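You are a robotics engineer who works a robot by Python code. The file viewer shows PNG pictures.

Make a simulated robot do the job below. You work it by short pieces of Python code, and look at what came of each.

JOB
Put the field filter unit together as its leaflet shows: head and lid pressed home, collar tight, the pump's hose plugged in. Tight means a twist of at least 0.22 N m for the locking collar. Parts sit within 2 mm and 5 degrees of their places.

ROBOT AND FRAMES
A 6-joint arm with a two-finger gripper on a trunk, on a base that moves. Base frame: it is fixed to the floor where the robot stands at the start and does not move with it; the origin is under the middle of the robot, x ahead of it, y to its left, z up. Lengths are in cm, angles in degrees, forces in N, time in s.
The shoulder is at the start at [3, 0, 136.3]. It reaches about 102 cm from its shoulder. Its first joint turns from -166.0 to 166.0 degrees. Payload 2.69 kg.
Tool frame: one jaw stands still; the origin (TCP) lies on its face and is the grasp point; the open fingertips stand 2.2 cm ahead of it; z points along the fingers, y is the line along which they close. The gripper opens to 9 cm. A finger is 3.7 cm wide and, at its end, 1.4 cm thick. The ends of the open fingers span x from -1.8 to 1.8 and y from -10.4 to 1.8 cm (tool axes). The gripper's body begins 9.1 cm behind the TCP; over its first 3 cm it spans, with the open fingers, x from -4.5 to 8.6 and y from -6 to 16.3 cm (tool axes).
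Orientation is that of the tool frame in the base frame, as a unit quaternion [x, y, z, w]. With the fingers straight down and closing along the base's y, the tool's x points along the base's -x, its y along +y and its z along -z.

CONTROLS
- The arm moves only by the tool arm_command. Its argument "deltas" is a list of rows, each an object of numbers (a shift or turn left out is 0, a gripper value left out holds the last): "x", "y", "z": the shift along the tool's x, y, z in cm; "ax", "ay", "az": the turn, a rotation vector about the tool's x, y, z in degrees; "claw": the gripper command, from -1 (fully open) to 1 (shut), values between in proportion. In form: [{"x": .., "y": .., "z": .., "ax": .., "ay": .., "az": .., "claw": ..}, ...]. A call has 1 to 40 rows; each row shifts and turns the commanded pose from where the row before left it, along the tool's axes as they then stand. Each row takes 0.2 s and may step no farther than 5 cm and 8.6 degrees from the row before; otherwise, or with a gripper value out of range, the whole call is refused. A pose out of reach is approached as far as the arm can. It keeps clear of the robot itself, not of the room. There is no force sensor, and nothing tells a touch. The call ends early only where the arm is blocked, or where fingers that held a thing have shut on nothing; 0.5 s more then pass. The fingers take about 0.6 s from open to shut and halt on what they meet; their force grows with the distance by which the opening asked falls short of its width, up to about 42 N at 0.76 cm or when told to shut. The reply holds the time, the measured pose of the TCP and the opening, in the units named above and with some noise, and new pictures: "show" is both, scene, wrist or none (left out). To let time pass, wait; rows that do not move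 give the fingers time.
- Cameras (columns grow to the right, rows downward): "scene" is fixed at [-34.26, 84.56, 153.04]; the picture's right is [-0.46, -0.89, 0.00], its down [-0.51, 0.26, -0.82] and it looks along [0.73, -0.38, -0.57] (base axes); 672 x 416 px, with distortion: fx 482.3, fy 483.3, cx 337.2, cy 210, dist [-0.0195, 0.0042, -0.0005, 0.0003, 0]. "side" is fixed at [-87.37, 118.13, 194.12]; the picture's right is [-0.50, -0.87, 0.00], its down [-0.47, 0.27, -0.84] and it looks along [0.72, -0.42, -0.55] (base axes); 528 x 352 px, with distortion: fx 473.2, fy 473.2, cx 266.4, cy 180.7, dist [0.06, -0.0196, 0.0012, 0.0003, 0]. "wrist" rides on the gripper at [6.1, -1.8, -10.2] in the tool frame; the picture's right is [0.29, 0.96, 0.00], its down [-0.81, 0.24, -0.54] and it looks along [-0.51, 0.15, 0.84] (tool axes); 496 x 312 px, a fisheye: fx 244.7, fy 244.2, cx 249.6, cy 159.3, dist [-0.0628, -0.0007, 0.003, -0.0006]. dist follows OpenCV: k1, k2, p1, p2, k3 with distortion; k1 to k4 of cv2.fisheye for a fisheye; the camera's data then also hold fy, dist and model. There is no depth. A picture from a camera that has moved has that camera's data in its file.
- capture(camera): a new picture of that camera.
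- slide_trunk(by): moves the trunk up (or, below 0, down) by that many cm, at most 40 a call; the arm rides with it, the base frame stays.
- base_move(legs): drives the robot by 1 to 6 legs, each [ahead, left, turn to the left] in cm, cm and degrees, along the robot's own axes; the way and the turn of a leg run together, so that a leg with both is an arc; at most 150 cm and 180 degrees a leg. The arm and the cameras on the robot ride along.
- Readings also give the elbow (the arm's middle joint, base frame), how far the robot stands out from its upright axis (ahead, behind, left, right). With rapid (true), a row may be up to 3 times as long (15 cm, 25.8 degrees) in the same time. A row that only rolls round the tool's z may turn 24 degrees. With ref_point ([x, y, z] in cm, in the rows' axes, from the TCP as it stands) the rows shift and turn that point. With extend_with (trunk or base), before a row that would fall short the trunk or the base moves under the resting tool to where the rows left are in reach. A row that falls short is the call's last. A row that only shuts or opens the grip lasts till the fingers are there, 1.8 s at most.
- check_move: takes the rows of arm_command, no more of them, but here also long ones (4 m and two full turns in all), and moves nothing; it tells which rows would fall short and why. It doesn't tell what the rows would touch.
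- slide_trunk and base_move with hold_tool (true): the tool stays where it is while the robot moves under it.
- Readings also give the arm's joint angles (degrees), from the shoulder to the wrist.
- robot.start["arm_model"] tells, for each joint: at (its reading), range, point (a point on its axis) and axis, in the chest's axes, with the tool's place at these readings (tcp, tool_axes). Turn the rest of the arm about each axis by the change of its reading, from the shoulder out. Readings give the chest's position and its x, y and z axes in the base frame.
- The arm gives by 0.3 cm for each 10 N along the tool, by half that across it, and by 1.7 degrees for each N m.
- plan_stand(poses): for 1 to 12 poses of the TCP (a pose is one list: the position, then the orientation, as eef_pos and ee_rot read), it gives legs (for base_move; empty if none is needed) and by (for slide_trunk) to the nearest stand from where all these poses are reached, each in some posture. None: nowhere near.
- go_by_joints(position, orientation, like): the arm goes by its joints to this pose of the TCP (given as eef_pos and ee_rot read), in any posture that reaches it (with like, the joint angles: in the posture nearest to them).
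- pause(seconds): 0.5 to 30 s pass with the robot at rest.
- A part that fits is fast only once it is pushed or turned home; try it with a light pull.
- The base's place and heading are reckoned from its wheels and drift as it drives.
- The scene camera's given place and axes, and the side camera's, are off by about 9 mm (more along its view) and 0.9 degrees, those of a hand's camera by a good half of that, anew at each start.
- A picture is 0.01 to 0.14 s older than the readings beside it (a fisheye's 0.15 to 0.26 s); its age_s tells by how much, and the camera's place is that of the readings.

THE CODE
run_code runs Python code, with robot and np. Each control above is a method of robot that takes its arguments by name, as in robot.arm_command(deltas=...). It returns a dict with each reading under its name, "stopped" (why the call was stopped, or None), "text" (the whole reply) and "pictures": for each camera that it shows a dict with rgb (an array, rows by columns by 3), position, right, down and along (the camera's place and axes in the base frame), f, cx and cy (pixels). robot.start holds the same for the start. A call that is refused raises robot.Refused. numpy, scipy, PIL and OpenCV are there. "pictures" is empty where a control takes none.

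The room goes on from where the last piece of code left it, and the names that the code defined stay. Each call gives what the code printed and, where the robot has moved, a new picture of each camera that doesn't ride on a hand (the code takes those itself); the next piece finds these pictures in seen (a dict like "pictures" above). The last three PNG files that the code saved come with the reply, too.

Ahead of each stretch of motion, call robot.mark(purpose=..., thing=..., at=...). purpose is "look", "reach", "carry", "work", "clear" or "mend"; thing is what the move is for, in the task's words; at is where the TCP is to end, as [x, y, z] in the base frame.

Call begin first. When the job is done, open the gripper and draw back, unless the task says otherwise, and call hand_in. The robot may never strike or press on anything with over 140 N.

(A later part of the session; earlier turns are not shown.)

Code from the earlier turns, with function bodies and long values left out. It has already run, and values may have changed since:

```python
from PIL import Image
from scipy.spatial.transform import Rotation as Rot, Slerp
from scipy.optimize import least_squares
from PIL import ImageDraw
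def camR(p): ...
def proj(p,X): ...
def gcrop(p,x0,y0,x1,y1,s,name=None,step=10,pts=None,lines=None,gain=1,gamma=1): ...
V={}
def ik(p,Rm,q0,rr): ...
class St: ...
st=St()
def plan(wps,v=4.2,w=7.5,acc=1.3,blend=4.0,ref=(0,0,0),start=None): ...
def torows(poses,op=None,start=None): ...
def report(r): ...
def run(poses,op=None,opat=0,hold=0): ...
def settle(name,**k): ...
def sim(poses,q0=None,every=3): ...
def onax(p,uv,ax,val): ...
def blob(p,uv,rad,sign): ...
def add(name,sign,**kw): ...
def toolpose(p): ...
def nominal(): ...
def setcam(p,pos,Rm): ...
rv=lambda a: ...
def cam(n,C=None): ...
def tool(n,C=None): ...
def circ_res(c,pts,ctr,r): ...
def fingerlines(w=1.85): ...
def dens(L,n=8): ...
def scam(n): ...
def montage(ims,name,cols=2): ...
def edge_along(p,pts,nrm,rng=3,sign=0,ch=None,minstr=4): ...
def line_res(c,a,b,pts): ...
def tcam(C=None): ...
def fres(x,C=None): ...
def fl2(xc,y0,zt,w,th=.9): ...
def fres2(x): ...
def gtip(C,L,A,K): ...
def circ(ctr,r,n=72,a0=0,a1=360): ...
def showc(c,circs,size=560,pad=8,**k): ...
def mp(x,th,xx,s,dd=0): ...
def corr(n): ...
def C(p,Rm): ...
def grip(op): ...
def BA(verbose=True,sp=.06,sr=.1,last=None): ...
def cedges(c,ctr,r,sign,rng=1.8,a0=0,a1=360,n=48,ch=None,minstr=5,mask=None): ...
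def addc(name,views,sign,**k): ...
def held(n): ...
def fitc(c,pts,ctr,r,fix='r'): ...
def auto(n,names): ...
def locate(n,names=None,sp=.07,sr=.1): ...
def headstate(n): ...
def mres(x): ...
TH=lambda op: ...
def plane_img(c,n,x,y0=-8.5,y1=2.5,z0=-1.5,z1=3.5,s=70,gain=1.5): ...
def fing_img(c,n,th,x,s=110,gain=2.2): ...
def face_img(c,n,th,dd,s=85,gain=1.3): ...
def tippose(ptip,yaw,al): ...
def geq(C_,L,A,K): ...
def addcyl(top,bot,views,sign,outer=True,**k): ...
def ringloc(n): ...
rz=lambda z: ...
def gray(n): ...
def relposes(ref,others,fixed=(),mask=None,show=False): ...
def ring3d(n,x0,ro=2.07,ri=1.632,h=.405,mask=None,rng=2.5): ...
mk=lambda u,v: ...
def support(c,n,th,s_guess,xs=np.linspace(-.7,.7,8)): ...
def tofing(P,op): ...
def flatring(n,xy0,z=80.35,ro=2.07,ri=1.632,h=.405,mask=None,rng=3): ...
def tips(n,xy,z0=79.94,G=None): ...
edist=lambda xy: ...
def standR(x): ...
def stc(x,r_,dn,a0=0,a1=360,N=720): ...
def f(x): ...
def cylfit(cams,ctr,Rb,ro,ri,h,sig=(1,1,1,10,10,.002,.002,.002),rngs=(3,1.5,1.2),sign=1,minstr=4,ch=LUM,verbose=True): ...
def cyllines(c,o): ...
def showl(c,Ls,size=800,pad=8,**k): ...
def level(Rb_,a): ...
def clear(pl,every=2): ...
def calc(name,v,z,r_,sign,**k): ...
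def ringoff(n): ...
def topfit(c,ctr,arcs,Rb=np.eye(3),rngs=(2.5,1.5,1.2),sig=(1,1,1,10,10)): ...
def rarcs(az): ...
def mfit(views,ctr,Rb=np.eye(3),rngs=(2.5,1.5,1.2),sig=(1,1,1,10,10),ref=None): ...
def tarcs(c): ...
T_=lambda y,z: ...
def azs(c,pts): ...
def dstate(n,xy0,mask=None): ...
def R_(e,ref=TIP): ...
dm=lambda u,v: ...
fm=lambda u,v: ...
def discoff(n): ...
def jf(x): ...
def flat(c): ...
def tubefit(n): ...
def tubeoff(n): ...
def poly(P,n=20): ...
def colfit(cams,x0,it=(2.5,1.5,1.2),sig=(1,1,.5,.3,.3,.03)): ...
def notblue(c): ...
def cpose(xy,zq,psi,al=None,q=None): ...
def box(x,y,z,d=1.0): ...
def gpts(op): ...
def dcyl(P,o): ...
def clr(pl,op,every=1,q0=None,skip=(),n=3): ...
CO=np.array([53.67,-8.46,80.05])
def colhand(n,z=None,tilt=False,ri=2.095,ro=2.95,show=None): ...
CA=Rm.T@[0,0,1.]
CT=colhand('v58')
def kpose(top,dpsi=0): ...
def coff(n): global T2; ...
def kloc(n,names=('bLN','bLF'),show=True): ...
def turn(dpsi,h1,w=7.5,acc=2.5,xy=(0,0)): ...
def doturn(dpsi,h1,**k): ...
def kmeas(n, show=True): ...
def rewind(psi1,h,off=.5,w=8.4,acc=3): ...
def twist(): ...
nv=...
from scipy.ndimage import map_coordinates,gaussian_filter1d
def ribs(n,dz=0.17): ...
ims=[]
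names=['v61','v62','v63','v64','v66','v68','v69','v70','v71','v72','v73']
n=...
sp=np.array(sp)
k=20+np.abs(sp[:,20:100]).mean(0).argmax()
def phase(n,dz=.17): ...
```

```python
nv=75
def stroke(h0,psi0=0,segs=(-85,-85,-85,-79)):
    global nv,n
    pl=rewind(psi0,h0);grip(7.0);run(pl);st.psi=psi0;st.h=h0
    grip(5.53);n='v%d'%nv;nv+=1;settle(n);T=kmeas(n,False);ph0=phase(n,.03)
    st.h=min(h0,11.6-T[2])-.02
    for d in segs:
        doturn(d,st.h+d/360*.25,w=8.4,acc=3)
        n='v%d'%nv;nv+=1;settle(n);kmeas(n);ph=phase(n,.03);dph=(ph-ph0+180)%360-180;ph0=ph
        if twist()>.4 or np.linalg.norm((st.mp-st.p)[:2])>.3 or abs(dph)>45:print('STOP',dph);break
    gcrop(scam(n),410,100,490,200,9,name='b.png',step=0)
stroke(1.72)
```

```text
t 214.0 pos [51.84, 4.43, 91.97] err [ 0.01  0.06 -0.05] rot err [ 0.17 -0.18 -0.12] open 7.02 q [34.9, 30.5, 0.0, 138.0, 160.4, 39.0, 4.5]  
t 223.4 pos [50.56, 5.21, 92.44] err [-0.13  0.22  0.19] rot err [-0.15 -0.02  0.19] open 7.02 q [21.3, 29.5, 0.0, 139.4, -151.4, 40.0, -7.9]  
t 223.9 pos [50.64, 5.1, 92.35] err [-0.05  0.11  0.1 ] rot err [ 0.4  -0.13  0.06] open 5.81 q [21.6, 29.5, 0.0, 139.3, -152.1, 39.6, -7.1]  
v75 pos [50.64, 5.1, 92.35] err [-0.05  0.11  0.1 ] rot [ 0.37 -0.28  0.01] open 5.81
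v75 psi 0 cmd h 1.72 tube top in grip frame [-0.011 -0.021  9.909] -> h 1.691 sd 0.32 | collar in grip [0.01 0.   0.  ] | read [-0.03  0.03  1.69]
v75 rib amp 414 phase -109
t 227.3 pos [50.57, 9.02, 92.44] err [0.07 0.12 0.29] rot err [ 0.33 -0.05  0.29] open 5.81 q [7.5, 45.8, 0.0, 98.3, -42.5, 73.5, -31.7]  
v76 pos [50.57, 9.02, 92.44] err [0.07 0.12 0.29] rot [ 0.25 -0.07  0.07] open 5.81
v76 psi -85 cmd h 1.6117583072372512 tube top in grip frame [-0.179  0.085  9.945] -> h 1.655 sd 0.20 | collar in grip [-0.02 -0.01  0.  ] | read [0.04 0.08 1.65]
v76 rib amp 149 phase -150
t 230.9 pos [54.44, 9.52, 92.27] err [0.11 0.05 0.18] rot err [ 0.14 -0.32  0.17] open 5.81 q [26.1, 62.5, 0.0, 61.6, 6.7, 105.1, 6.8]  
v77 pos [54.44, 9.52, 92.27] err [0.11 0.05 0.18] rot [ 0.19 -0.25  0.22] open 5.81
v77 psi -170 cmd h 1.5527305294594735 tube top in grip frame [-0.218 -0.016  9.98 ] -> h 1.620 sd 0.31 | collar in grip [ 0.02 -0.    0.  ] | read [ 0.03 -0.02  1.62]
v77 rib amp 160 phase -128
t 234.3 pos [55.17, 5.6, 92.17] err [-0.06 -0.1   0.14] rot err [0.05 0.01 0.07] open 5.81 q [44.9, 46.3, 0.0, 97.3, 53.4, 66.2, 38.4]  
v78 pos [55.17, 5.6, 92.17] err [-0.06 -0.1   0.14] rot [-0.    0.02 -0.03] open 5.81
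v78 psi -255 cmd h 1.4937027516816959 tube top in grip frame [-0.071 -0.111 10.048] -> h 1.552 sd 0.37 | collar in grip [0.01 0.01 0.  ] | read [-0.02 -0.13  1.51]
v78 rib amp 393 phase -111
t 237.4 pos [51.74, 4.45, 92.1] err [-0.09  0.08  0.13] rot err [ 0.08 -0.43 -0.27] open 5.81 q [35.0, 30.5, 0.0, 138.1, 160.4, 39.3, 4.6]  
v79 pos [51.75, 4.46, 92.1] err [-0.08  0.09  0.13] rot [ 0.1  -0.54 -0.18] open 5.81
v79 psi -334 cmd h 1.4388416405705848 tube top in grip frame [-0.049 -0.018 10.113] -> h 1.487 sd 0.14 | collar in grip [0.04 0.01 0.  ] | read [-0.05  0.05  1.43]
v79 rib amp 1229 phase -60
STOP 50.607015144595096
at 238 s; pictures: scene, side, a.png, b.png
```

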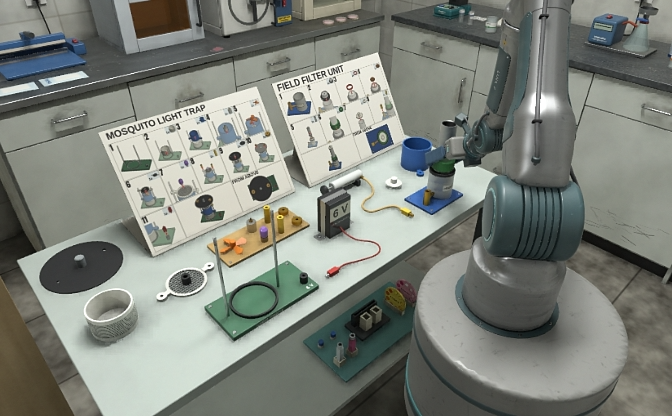

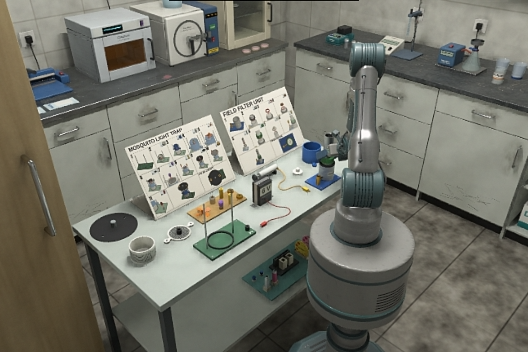

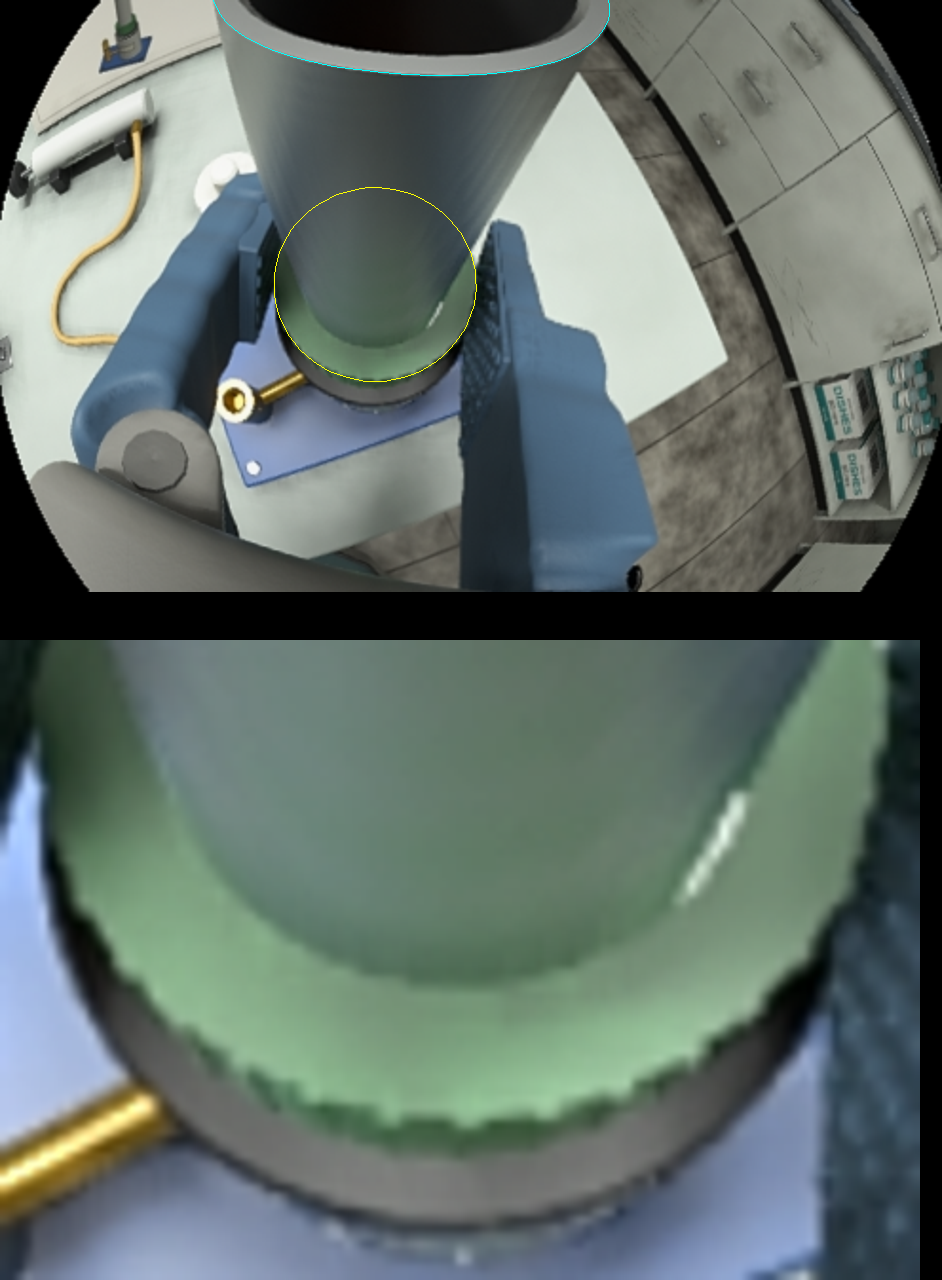

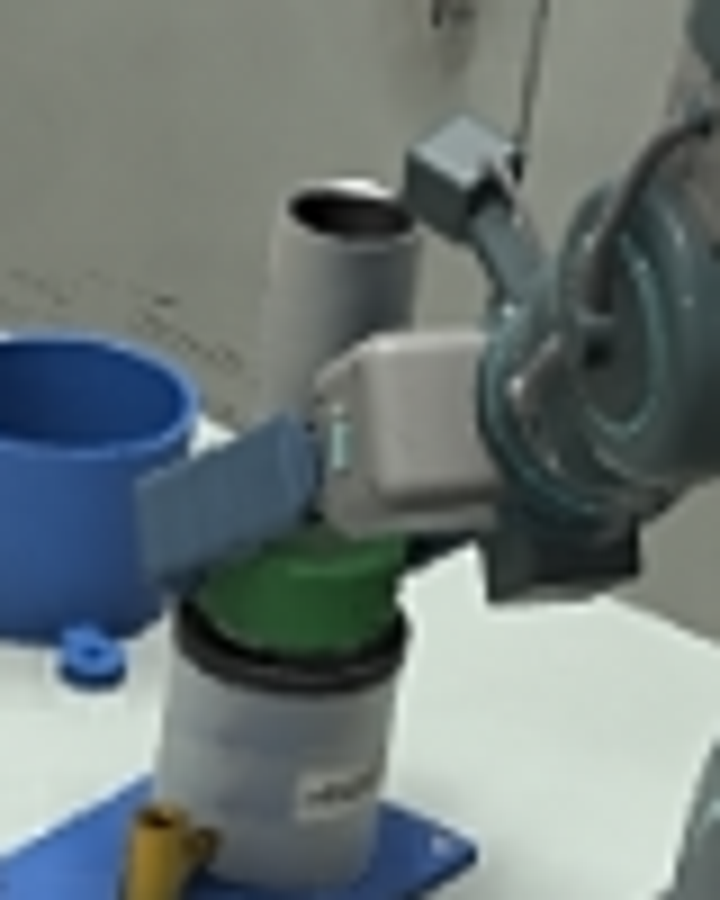

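```python
def strips(names,dz=.03):
    ims=[]
    for n in names:
        A=ribs(n,dz);Hh=A-gaussian_filter1d(A,16,axis=1)
        im=Image.fromarray(np.clip(128+Hh*8,0,255).astype(np.uint8)).resize((1200,70)).convert('RGB');d=ImageDraw.Draw(im)
        for x in range(0,1200,100):d.line([x,0,x,12],fill=(255,0,0))
        ims.append(im)
    montage(ims,'a.png',1)
strips(['v74','v75','v76','v77','v78','v79'])
montage([gcrop(held(n),150,170,245,215,7,step=0,gain=1.3) for n in ['v74','v75','v76','v77','v78','v79']],'b.png')
ims=[gcrop(cam(n),*b,step=0,gamma=.45) for n,b in (('v58',(155,105,240,150,8)),('v57',(155,105,240,150,8)),('v59',(155,105,240,150,8)))]
c=cam('v34');ims.append(showc(c,[(CO+[0,0,2.35],2.95)],size=600,step=0,gamma=.45,pad=2))
montage(ims,'c.png')
```

```text
at 238 s; pictures: a.png, b.png, c.png
```

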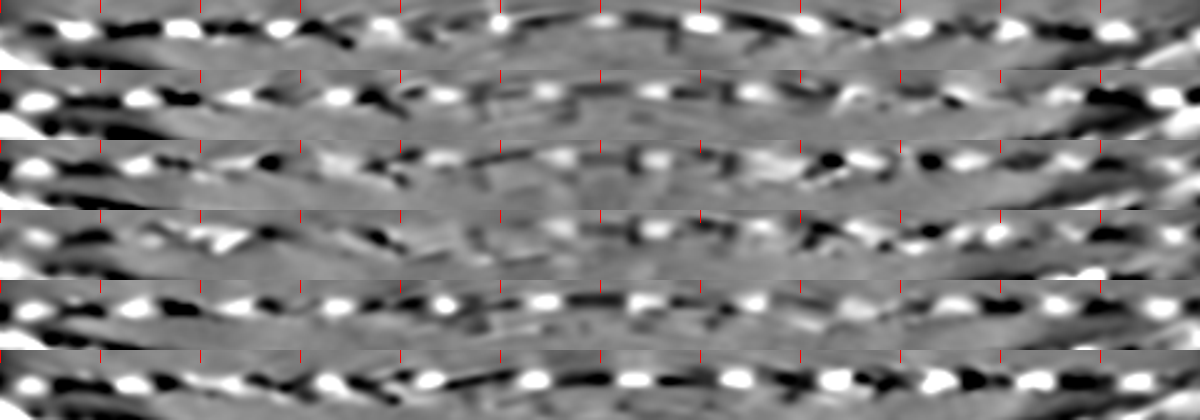

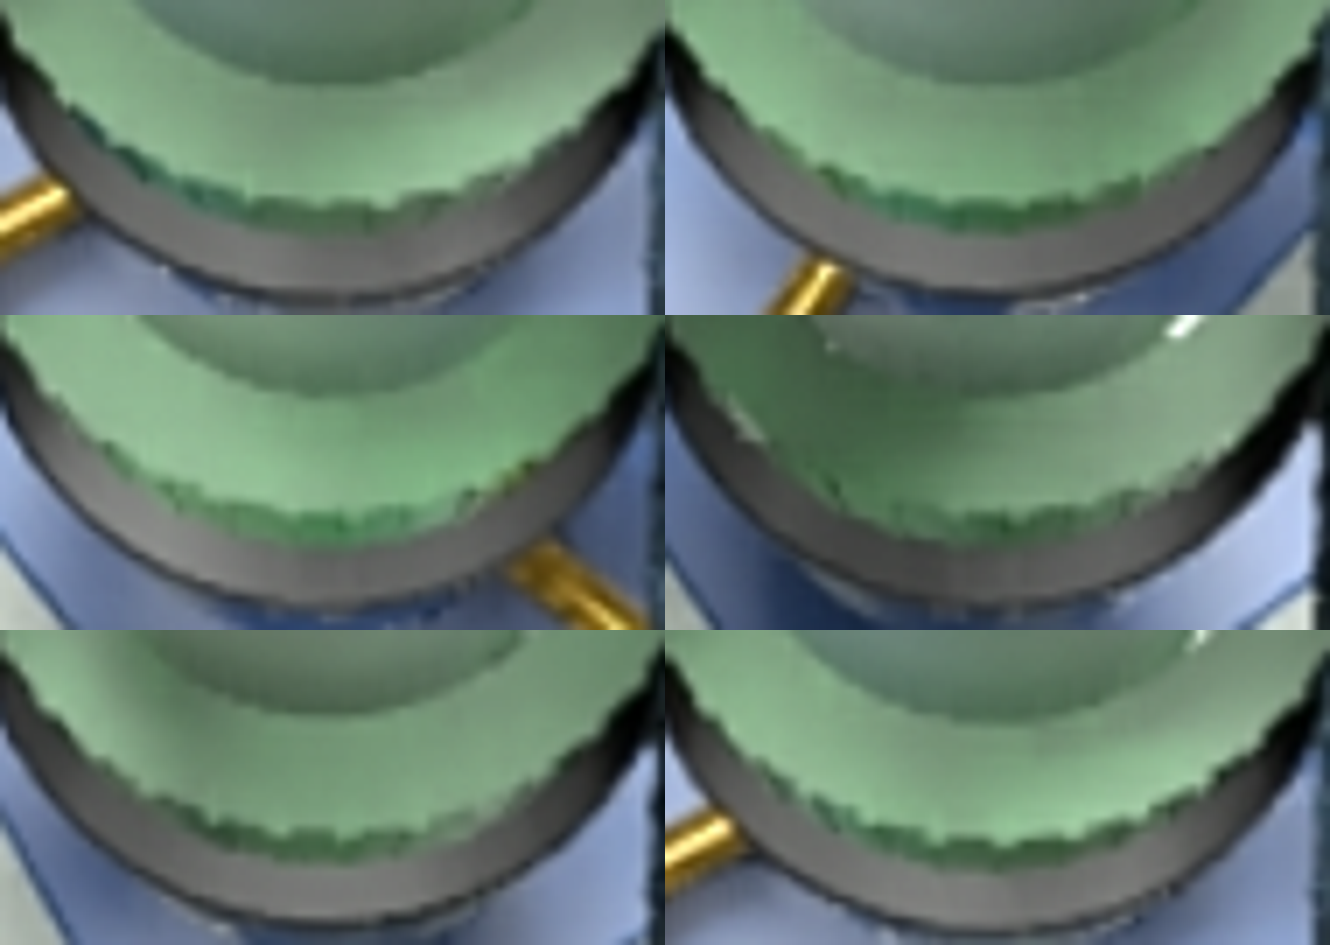

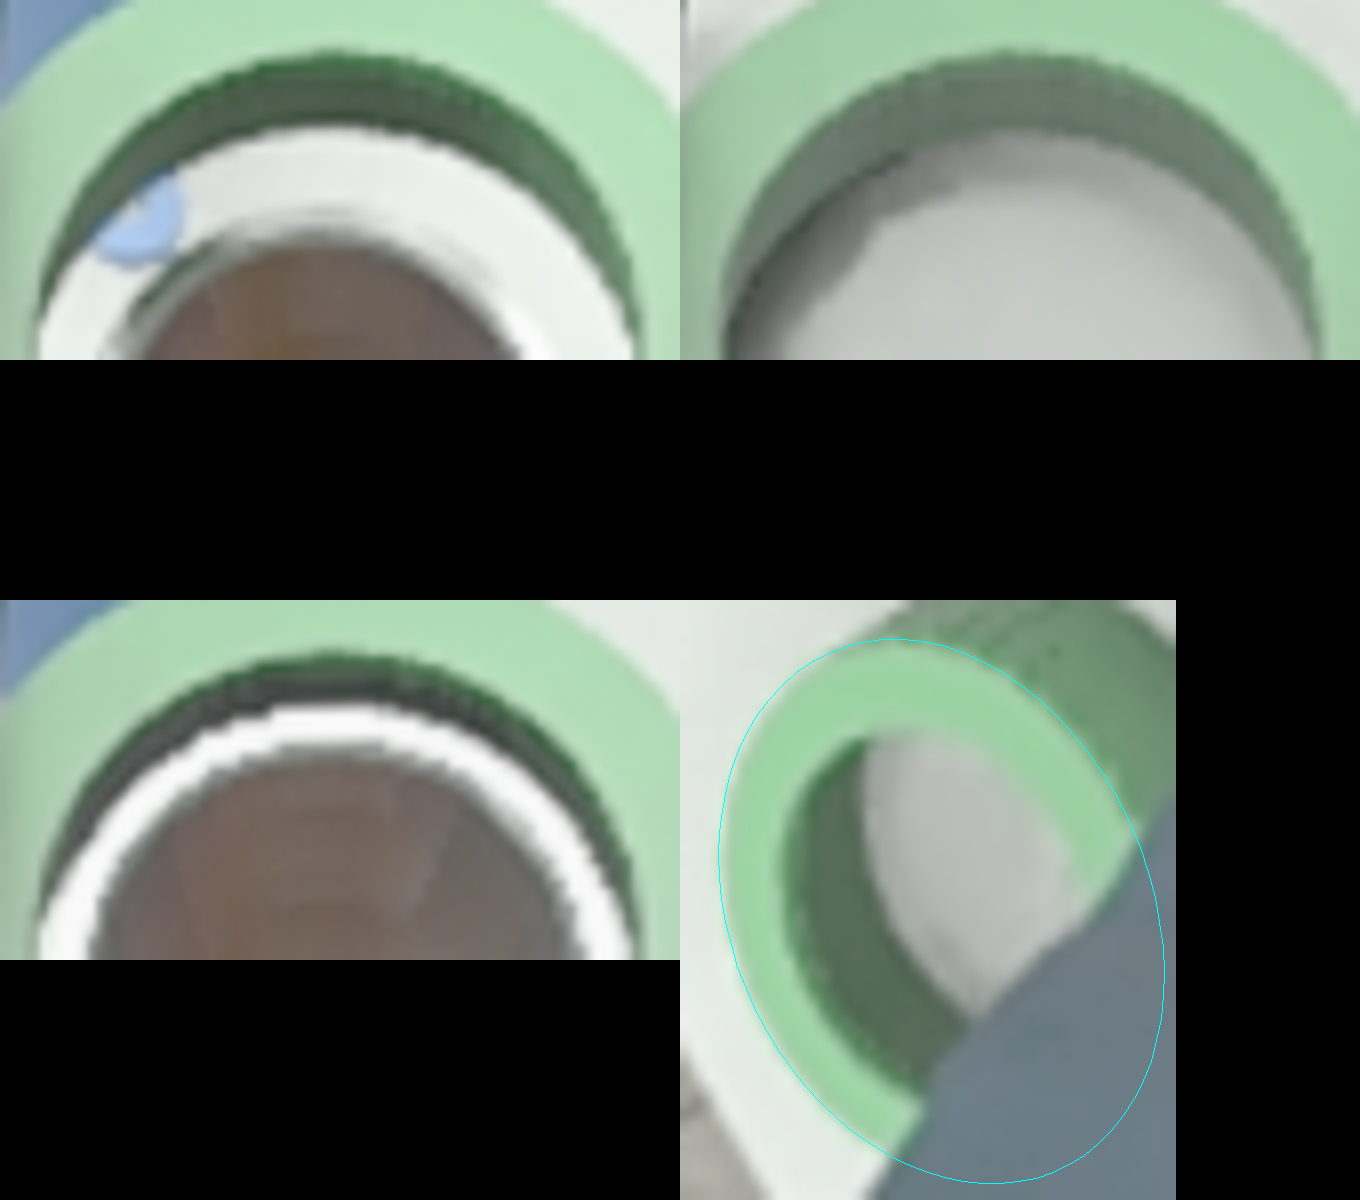

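```python
def stroke(h0,psi0=0,segs=(-85,-85,-85,-79),op=5.53):
    global nv,n
    pl=rewind(psi0,h0);grip(7.0);run(pl);st.psi=psi0;st.h=h0
    grip(op);n='v%d'%nv;nv+=1;settle(n);T=kmeas(n,False);ph0=phase(n,-.05)
    st.h=min(h0,11.6-T[2])-.02
    for d in segs:
        doturn(d,st.h+d/360*.24,w=8.4,acc=3)
        n='v%d'%nv;nv+=1;settle(n);kmeas(n);ph=phase(n,-.05);dph=(ph-ph0+180)%360-180;ph0=ph
        if twist()>.4 or np.linalg.norm((st.mp-st.p)[:2])>.3 or abs(dph)>70:print('STOP',dph);break
    gcrop(scam(n),410,100,490,200,9,name='b.png',step=0)
stroke(1.58,segs=(-105,-85,-75,-69),op=5.6)
```

```text
t 239.2 pos [51.65, 4.39, 92.0] err [-0.18  0.02  0.03] rot err [ 0.27 -0.2  -0.07] open 7.0 q [34.9, 30.5, 0.0, 137.9, 160.1, 38.8, 4.8]  
t 249.7 pos [50.64, 4.96, 92.42] err [-0.05 -0.03  0.31] rot err [ 0.17 -0.21  0.52] open 7.0 q [21.9, 29.5, 0.0, 139.3, -152.9, 39.8, -7.1]  
t 250.3 pos [50.68, 5.05, 92.43] err [-0.01  0.06  0.32] rot err [ 0.17 -0.21  0.52] open 5.8 q [21.8, 29.6, 0.0, 139.2, -152.7, 39.7, -7.1]  
v80 pos [50.68, 5.05, 92.43] err [-0.01  0.06  0.32] rot [ 0.27 -0.12  0.43] open 5.8
v80 psi 0 cmd h 1.58 tube top in grip frame [ 0.115 -0.004  9.875] -> h 1.725 sd 0.26 | collar in grip [ 0.12 -0.02  0.  ] | read [-0.02 -0.03  1.73]
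v80 rib amp 613 phase 155
t 254.1 pos [51.26, 9.72, 92.24] err [0.01 0.17 0.22] rot err [-0.38 -0.31  1.02] open 5.85 q [10.5, 51.2, 0.0, 86.5, -31.1, 84.6, -26.6]  
v81 pos [51.27, 9.72, 92.24] err [0.02 0.17 0.22] rot [-0.32 -0.38  0.81] open 5.85
v81 psi -105 cmd h 1.49 tube top in grip frame [-0.152 -0.081 10.   ] -> h 1.600 sd 0.20 | collar in grip [-0.01 -0.03  0.  ] | read [0.04 0.07 1.56]
v81 rib amp 669 phase 41
STOP -113.82487358881727
at 255 s; pictures: scene, side, a.png, b.png
```

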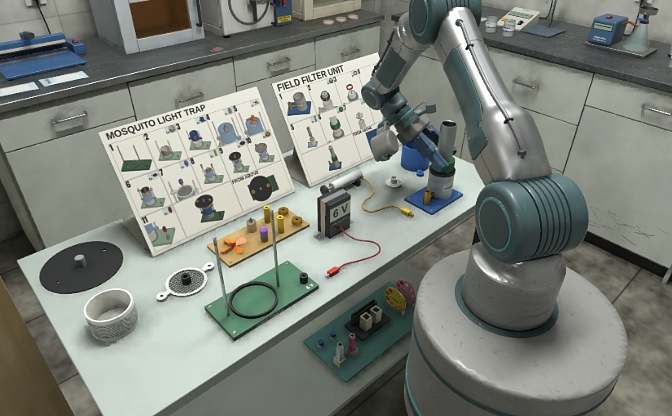

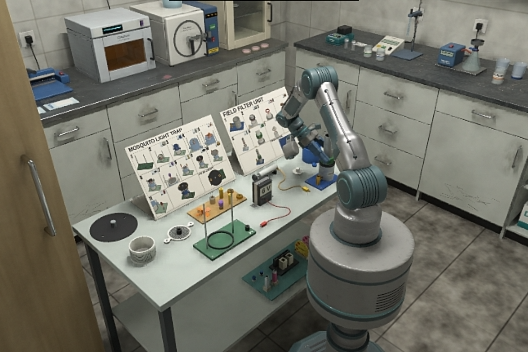

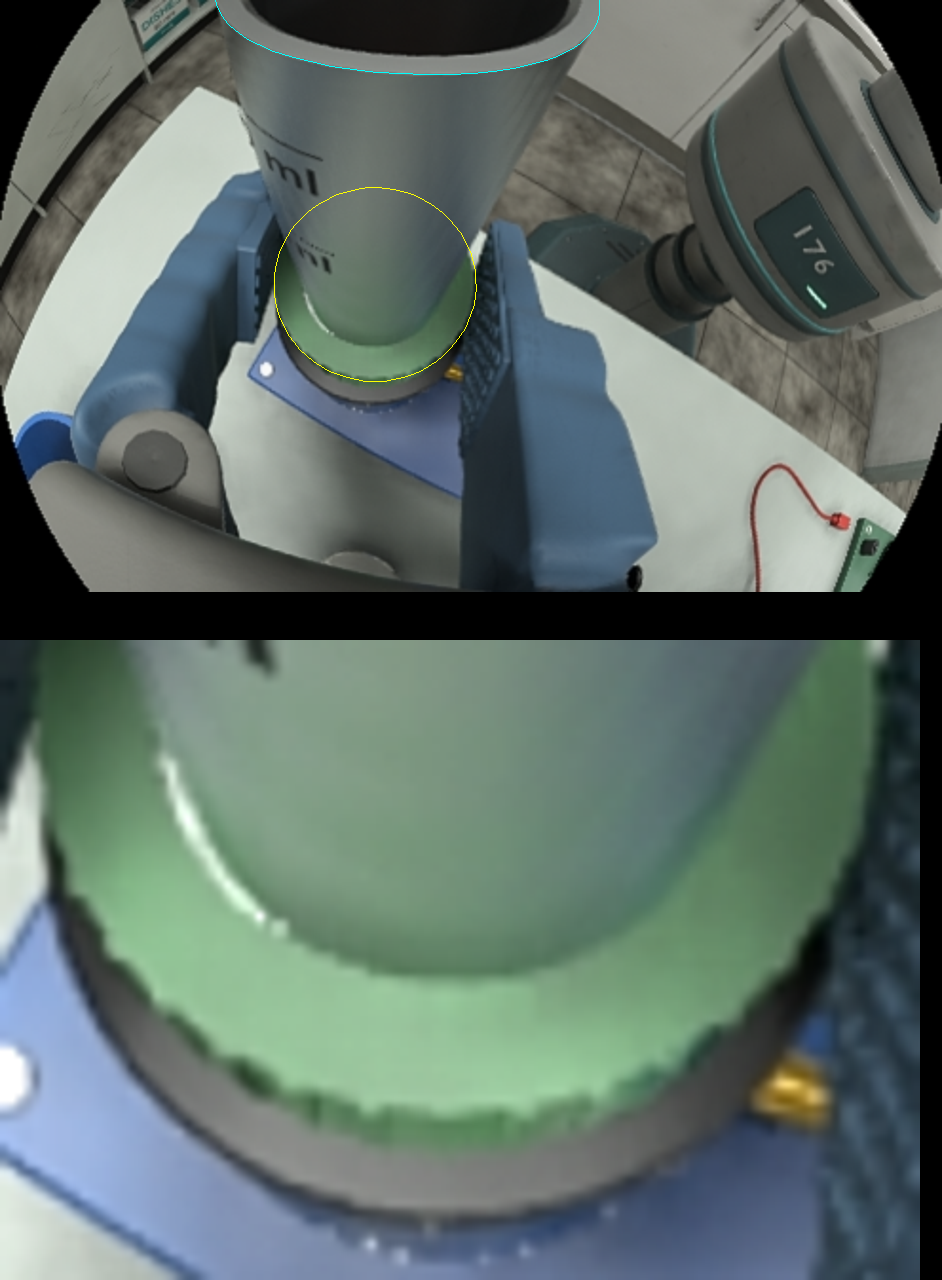

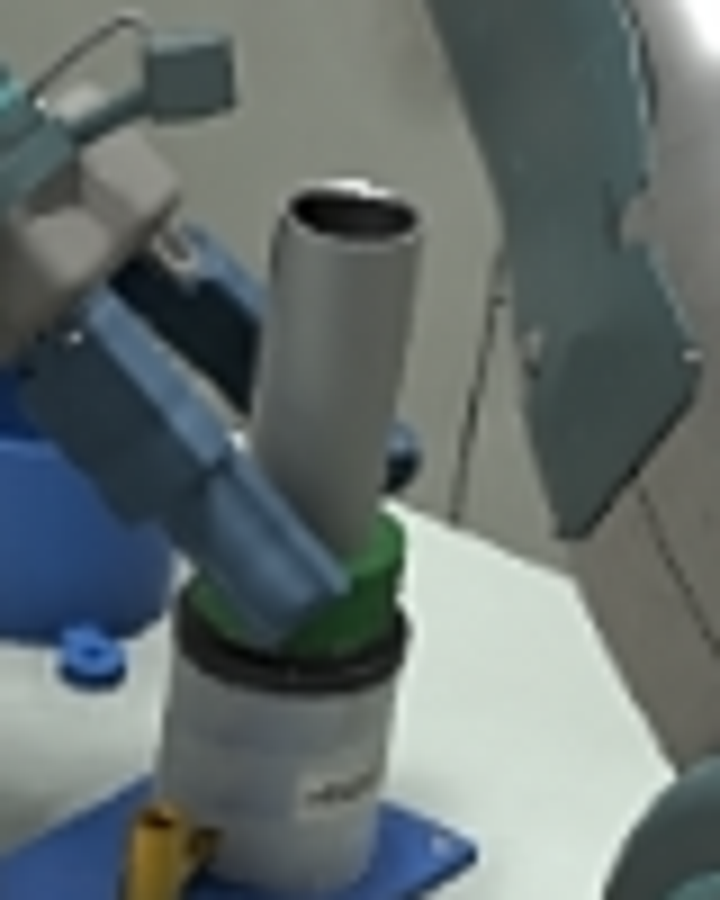

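```python
doturn(-25,st.h,w=6,acc=2.5)
settle('v82');kmeas('v82');phase('v82',-.05);nv=83
strips(['v80','v81','v82'],-.1)
montage([gcrop(held(n),110,20,320,230,3.3,step=0,gain=1.2) for n in ['v81','v82']],'b.png')
for n in ['v63','v69','v70','v71','v76','v77','v81','v82']:
    print(n,V[n]['r']['joint angles'])
```

```text
t 256.2 pos [52.49, 10.14, 92.23] err [0.06 0.2  0.21] rot err [ 0.38 -0.38  1.14] open 5.85 q [15.9, 57.3, 0.0, 73.0, -16.9, 96.8, -17.4]  
v82 pos [52.5, 10.13, 92.23] err [0.07 0.19 0.21] rot [ 0.15 -0.38  0.8 ] open 5.8
v82 psi -130 cmd h 1.49 tube top in grip frame [-0.108  0.022 10.055] -> h 1.545 sd 0.16 | collar in grip [ 0.05 -0.01  0.  ] | read [0.09 0.08 1.55]
v82 rib amp 641 phase 79
v63 [8.3, 47.2, 0.0, 94.8, -39.5, 77.1, -30.9]
v69 [5.9, 39.3, 0.0, 113.6, -62.2, 58.9, -32.2]
v70 [13.8, 55.4, 0.0, 77.2, -22.1, 93.3, -21.6]
v71 [28.8, 62.2, 0.0, 62.4, 12.5, 103.8, 13.0]
v76 [7.5, 45.8, 0.0, 98.3, -42.5, 73.5, -31.7]
v77 [26.1, 62.6, 0.0, 61.6, 6.7, 105.2, 6.9]
v81 [10.5, 51.2, 0.0, 86.5, -31.0, 84.6, -26.6]
v82 [16.0, 57.4, 0.0, 72.9, -16.8, 96.9, -17.3]
at 257 s; pictures: scene, side, a.png, b.png
```

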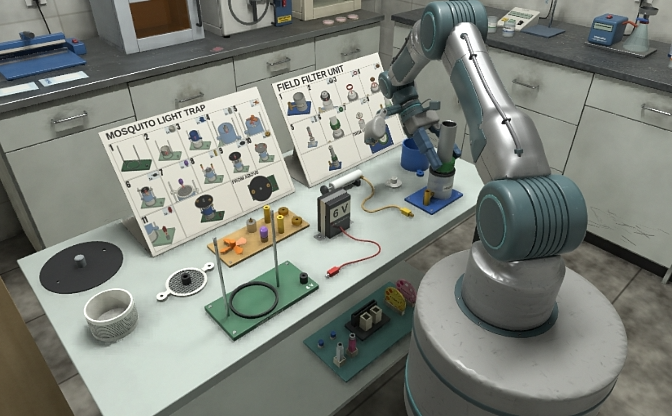

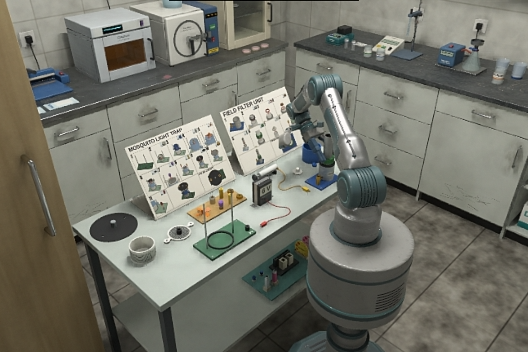

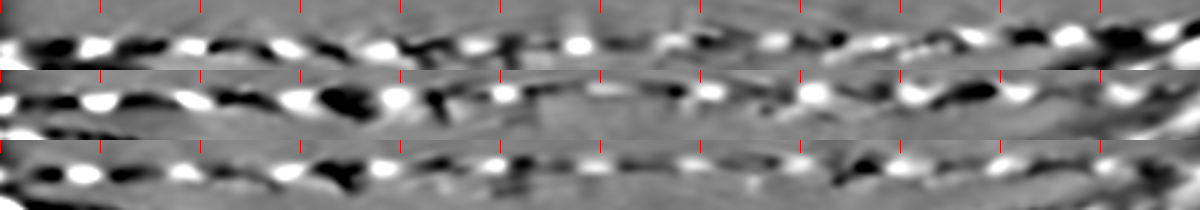

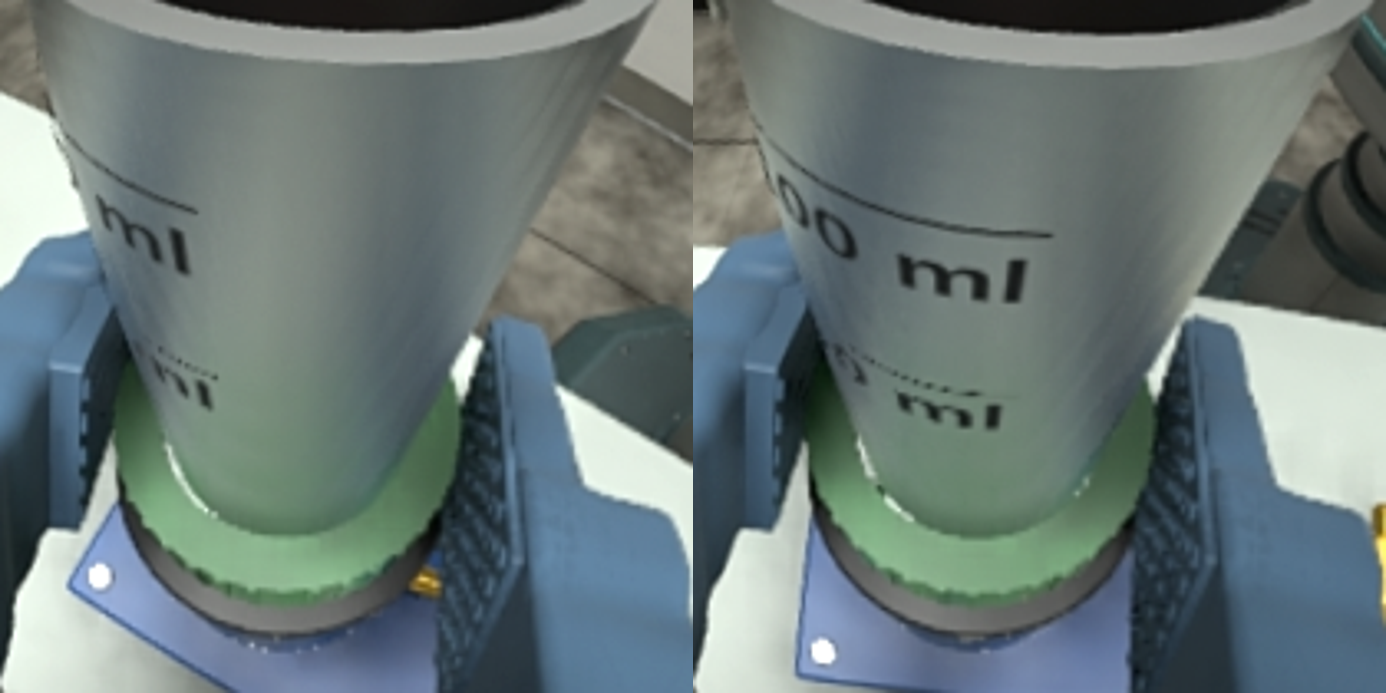

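```python
grip(5.3)
doturn(-6,st.h,w=2,acc=1.5)
settle('v83');kmeas('v83');phase('v83',-.05);nv=84
strips(['v81','v82','v83'],-.1)
montage([gcrop(held(n),110,20,320,230,3.3,step=0,gain=1.2) for n in ['v82','v83']],'b.png')
```

```text
t 257.5 pos [52.52, 10.12, 92.23] err [0.09 0.18 0.21] rot err [ 0.17 -0.14  0.47] open 5.76 q [16.1, 57.7, 0.0, 72.4, -16.7, 97.4, -17.1]  
t 258.5 pos [52.6, 10.1, 92.21] err [-0.13  0.14  0.19] rot err [ 0.22 -0.07  1.65] open 5.76 q [17.3, 58.6, 0.0, 70.3, -13.9, 99.2, -14.6]  
v83 pos [52.62, 10.1, 92.21] err [-0.11  0.14  0.19] rot [ 0.2  -0.14  1.08] open 5.76
v83 psi -136 cmd h 1.49 tube top in grip frame [-0.148  0.029 10.061] -> h 1.539 sd 0.15 | collar in grip [0.03 0.   0.  ] | read [-0.01  0.02  1.53]
v83 rib amp 628 phase 76
at 259 s; pictures: scene, side, a.png, b.png
```

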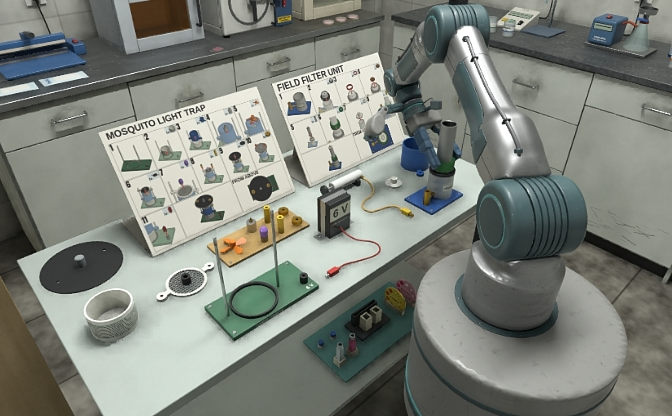

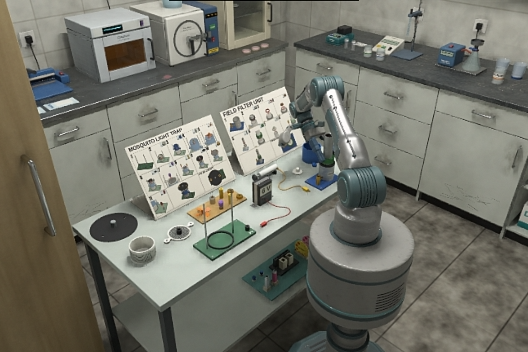

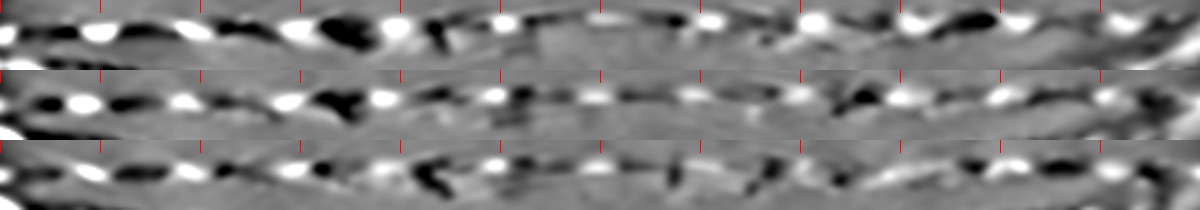

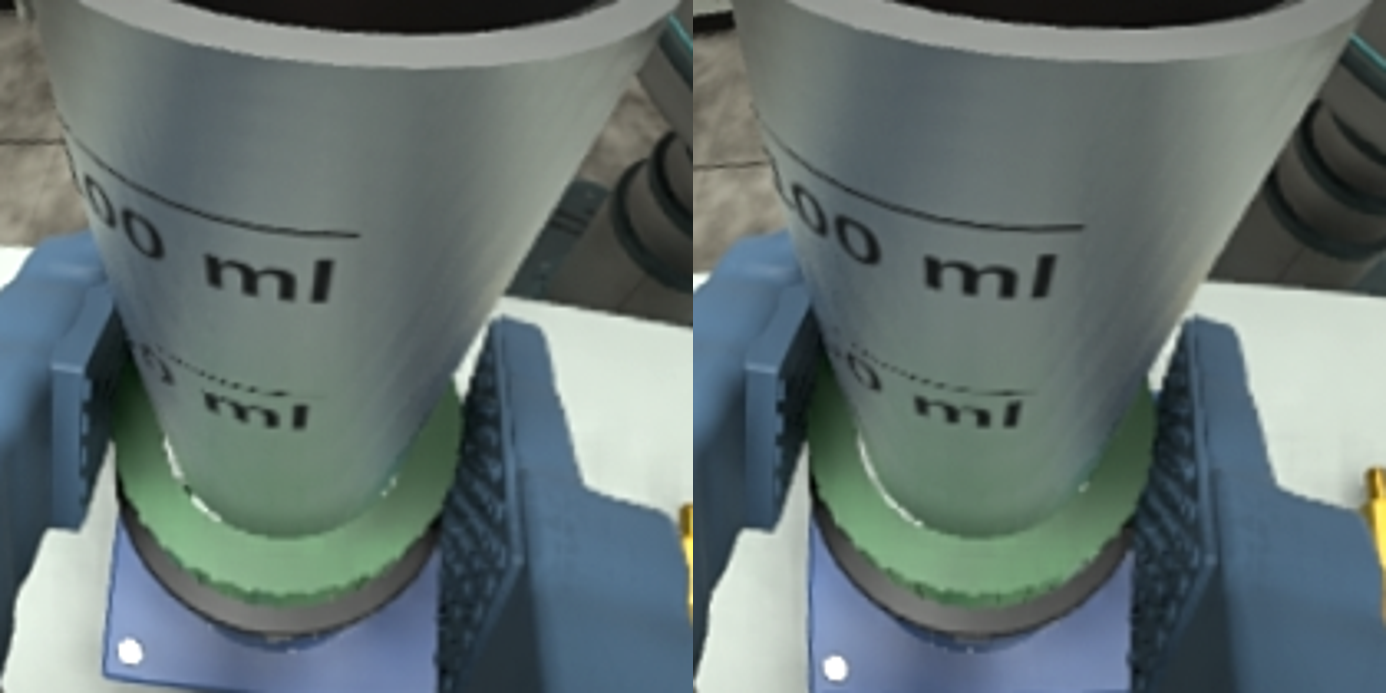

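```python
robot.mark(purpose='clear',thing='locking collar',at=[59,10,97])
grip(7.0);settle('v84');nv=85
LI=np.array([62.8,15.5,80.05])
def seeviews(X,r,mind=0):
    out=[]
    for n in V:
        if n=='S' or n[0]=='w':continue
        c=cam(n);P=circ(X,r,12);d=(P-c['position'])@c['along']
        if d.min()<3:continue
        q=proj(c,P)
        if (np.hypot(q[:,0]-249,q[:,1]-159)<245).all() and (q[:,1]>1).all() and (q[:,1]<310).all():
            m=q.mean(0).astype(int);v=c['position']-X
            out.append((n,round(float(np.linalg.norm(v)),1),int(np.degrees(np.arctan2(v[1],v[0]))),int(np.degrees(np.arcsin(v[2]/np.linalg.norm(v)))),c['rgb'][m[1],m[0]].tolist()))
    return out
L=[o for o in seeviews(LI+[0,0,1.3],2.4) if o[4][0]>110];print(L)
sel=[o[0] for o in L if o[0] in('v2','v10','v12','v25','v26','v27','v33','v46','v50','v64','v71','v72','v77','v78','v20','v18')]
montage([showc(c,[(LI+[0,0,1.3],2.4)],size=330,pad=7,step=0) for c in [cam(n) for n in sel]+[scam('v55')]],'a.png',4);print(sel)
```

```text
t 259.8 pos [52.58, 10.13, 92.26] err [-0.15  0.17  0.24] rot err [ 0.25 -0.12  0.62] open 6.96 q [17.6, 58.8, 0.0, 70.0, -13.3, 99.6, -14.1]  
v84 pos [52.58, 10.13, 92.26] err [-0.15  0.17  0.24] rot [ 0.33 -0.01  0.39] open 6.96
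[('v2', 36.3, -132, 67, [235, 237, 227]), ('v9', 40.2, 162, 59, [175, 178, 176]), ('v10', 28.2, -162, 55, [212, 212, 200]), ('v11', 26.2, -162, 52, [194, 196, 185]), ('v12', 26.1, -162, 52, [191, 193, 182]), ('v13', 26.2, -162, 52, [192, 194, 185]), ('v14', 26.2, -162, 52, [190, 192, 181]), ('v15', 32.1, -174, 59, [235, 236, 227]), ('v25', 28.2, 130, 38, [166, 167, 153]), ('v26', 25.7, 131, 30, [163, 165, 151]), ('v27', 27.4, 131, 35, [168, 170, 156]), ('v28', 31.9, -141, 37, [157, 160, 157]), ('v32', 30.1, -140, 33, [152, 148, 146]), ('v33', 29.5, -161, 55, [222, 224, 213]), ('v34', 28.0, -160, 52, [202, 204, 192]), ('v41', 93.7, 107, 6, [220, 222, 213]), ('v42', 93.7, 107, 6, [180, 181, 171]), ('v43', 92.1, 106, 7, [176, 182, 180]), ('v44', 28.1, -106, 62, [238, 239, 235]), ('v45', 25.8, -107, 59, [239, 240, 233]), ('v46', 25.8, -107, 59, [237, 237, 230]), ('v49', 35.9, -117, 62, [233, 234, 231]), ('v50', 34.3, -118, 62, [243, 243, 239]), ('v51', 34.5, -118, 62, [240, 241, 238]), ('v52', 34.2, -118, 61, [237, 238, 234]), ('v53', 34.2, -118, 61, [242, 243, 238]), ('v54', 33.9, -118, 61, [237, 238, 233]), ('v62', 27.9, -156, 57, [166, 180, 190]), ('v64', 27.6, -123, 57, [234, 236, 227]), ('v65', 27.6, -123, 57, [236, 237, 228]), ('v66', 28.5, -151, 54, [130, 146, 158]), ('v68', 27.4, -156, 56, [244, 245, 239]), ('v72', 28.1, -128, 54, [232, 233, 225]), ('v74', 28.2, -151, 54, [235, 236, 231]), ('v75', 27.5, -156, 56, [227, 230, 223]), ('v79', 28.1, -151, 54, [241, 242, 237]), ('v80', 27.6, -156, 56, [243, 244, 241])]
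['v2', 'v10', 'v12', 'v25', 'v26', 'v27', 'v33', 'v46', 'v50', 'v64', 'v72']
at 260 s; pictures: scene, side, a.png
```

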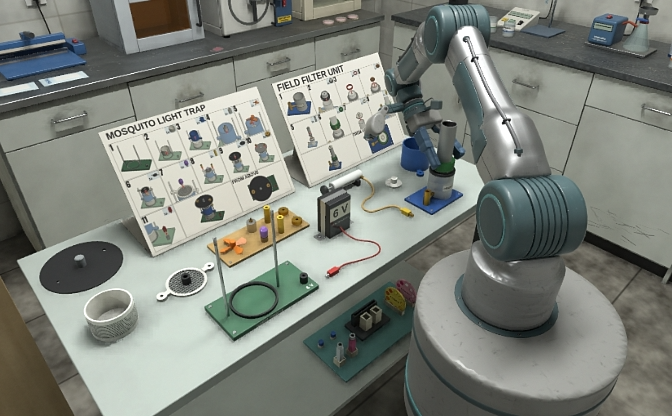

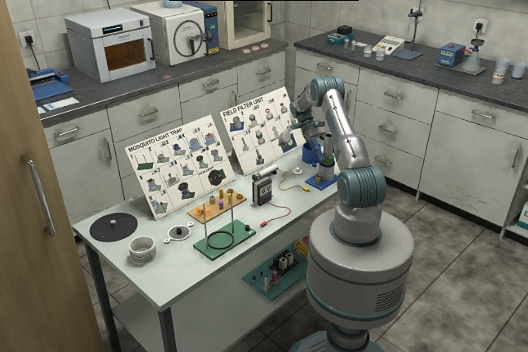

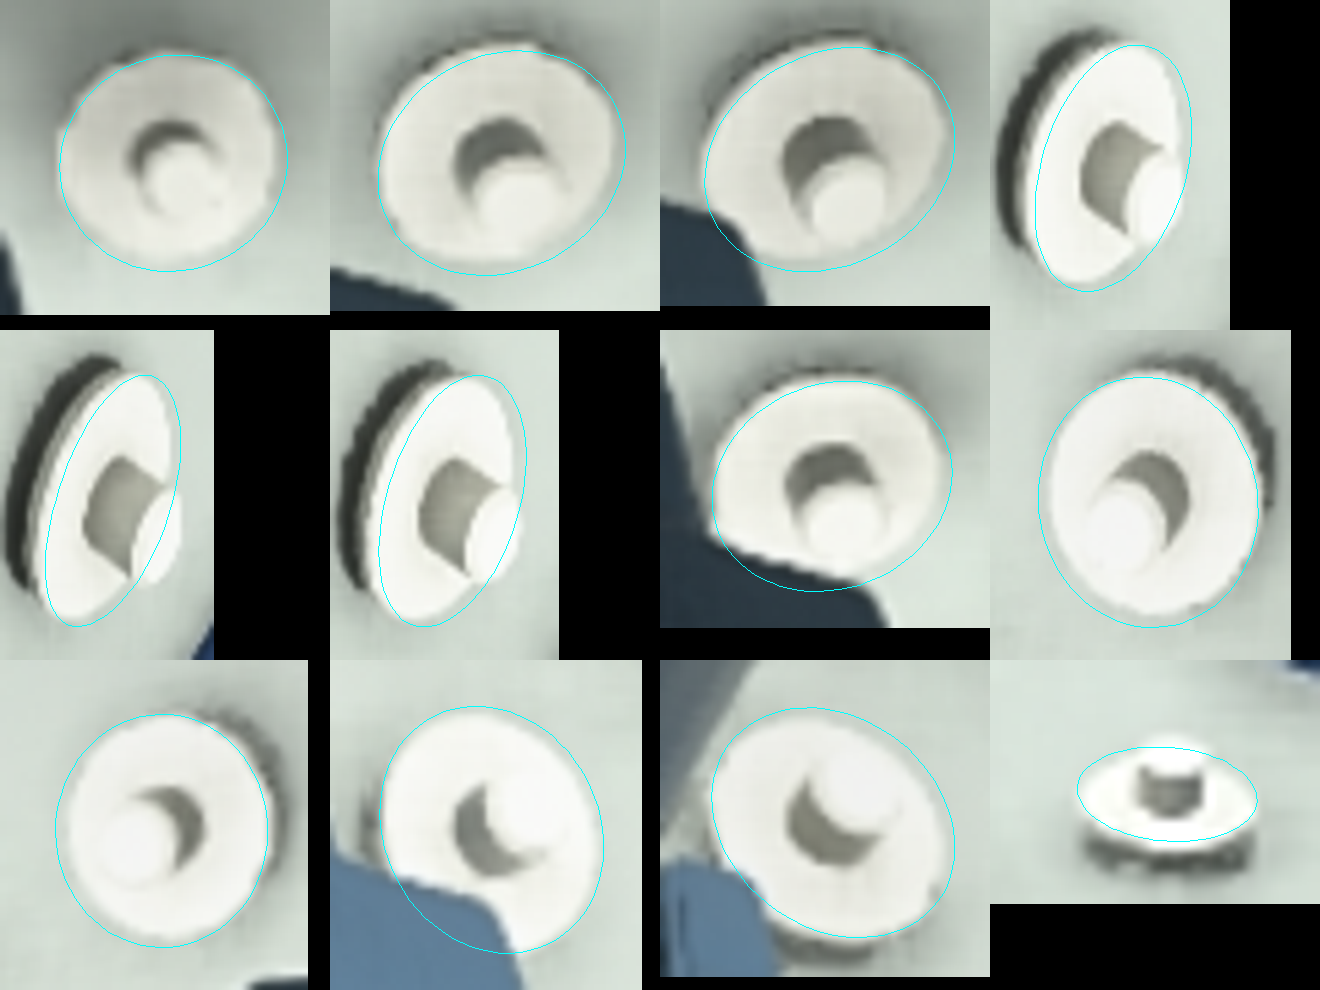

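```python
WH=(1,-.85,0)  # lid is warmer than the greenish table
def bright(c,th=135): return lambda u,v:all(c['rgb'][int(np.clip(v+dv,0,311)),int(np.clip(u+du,0,495)),0]>th for du in(-2,0,3) for dv in(-2,0,3))
x=np.array([62.75,15.45,81.15,2.33,.85,82.45]) # x y ztop R rknob zknob
vs=['v10','v25','v26','v27','v33','v44','v46','v50','v64','v72']
for rng in (2.5,1.5,1.2):
    E=[]
    for n in vs:
        c=cam(n);d=c['position'][:2]-x[:2];az=np.degrees(np.arctan2(d[1],d[0]))
        E.append((c,cedges(c,x[:3],x[3],-1,rng,az+85,az+275,40,(1,0,0),2,bright(c)),2,3))
        if n in('v25','v26','v27'):E.append((c,cedges(c,x[:3],x[3],-1,min(rng,1.2),az-50,az+50,20,(1,0,0),2),2,3))
        E.append((c,cedges(c,x[:3],x[4],1,rng,az-70,az+70,14,(1,0,0),4),2,4))
        E.append((c,cedges(c,np.r_[x[:2],x[5]],x[4],-1,rng,az-60,az+60,14,(1,0,0),4),5,4))
    E=[e for e in E if len(e[1])]
    s=least_squares(lambda y:np.concatenate([circ_res(c,e,np.r_[y[:2],y[iz]],y[ir])/.4 for c,e,iz,ir in E]),x,loss='soft_l1');x=s.x
print(np.round(x,2),np.std(s.fun)*.4);LX=x
montage([showc(cam(n),[(x[:3],x[3]),(x[:3]-[0,0,.3],x[3]),(np.r_[x[:2],x[5]],x[4]),(np.r_[x[:2],80.05],1.7)],size=640,pad=5,step=0) for n in ['v26','v46']]+[showc(cam('v26'),[(x[:3],x[3]+.4)],size=640,pad=4,step=0,gamma=.5),showc(cam('v41'),[(x[:3],x[3]+.6)],size=640,pad=7,step=0)],'a.png')
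```

```text
[62.76 15.43 81.01  2.34  0.82 82.42] 0.3492368682140982
at 260 s; pictures: a.png
```

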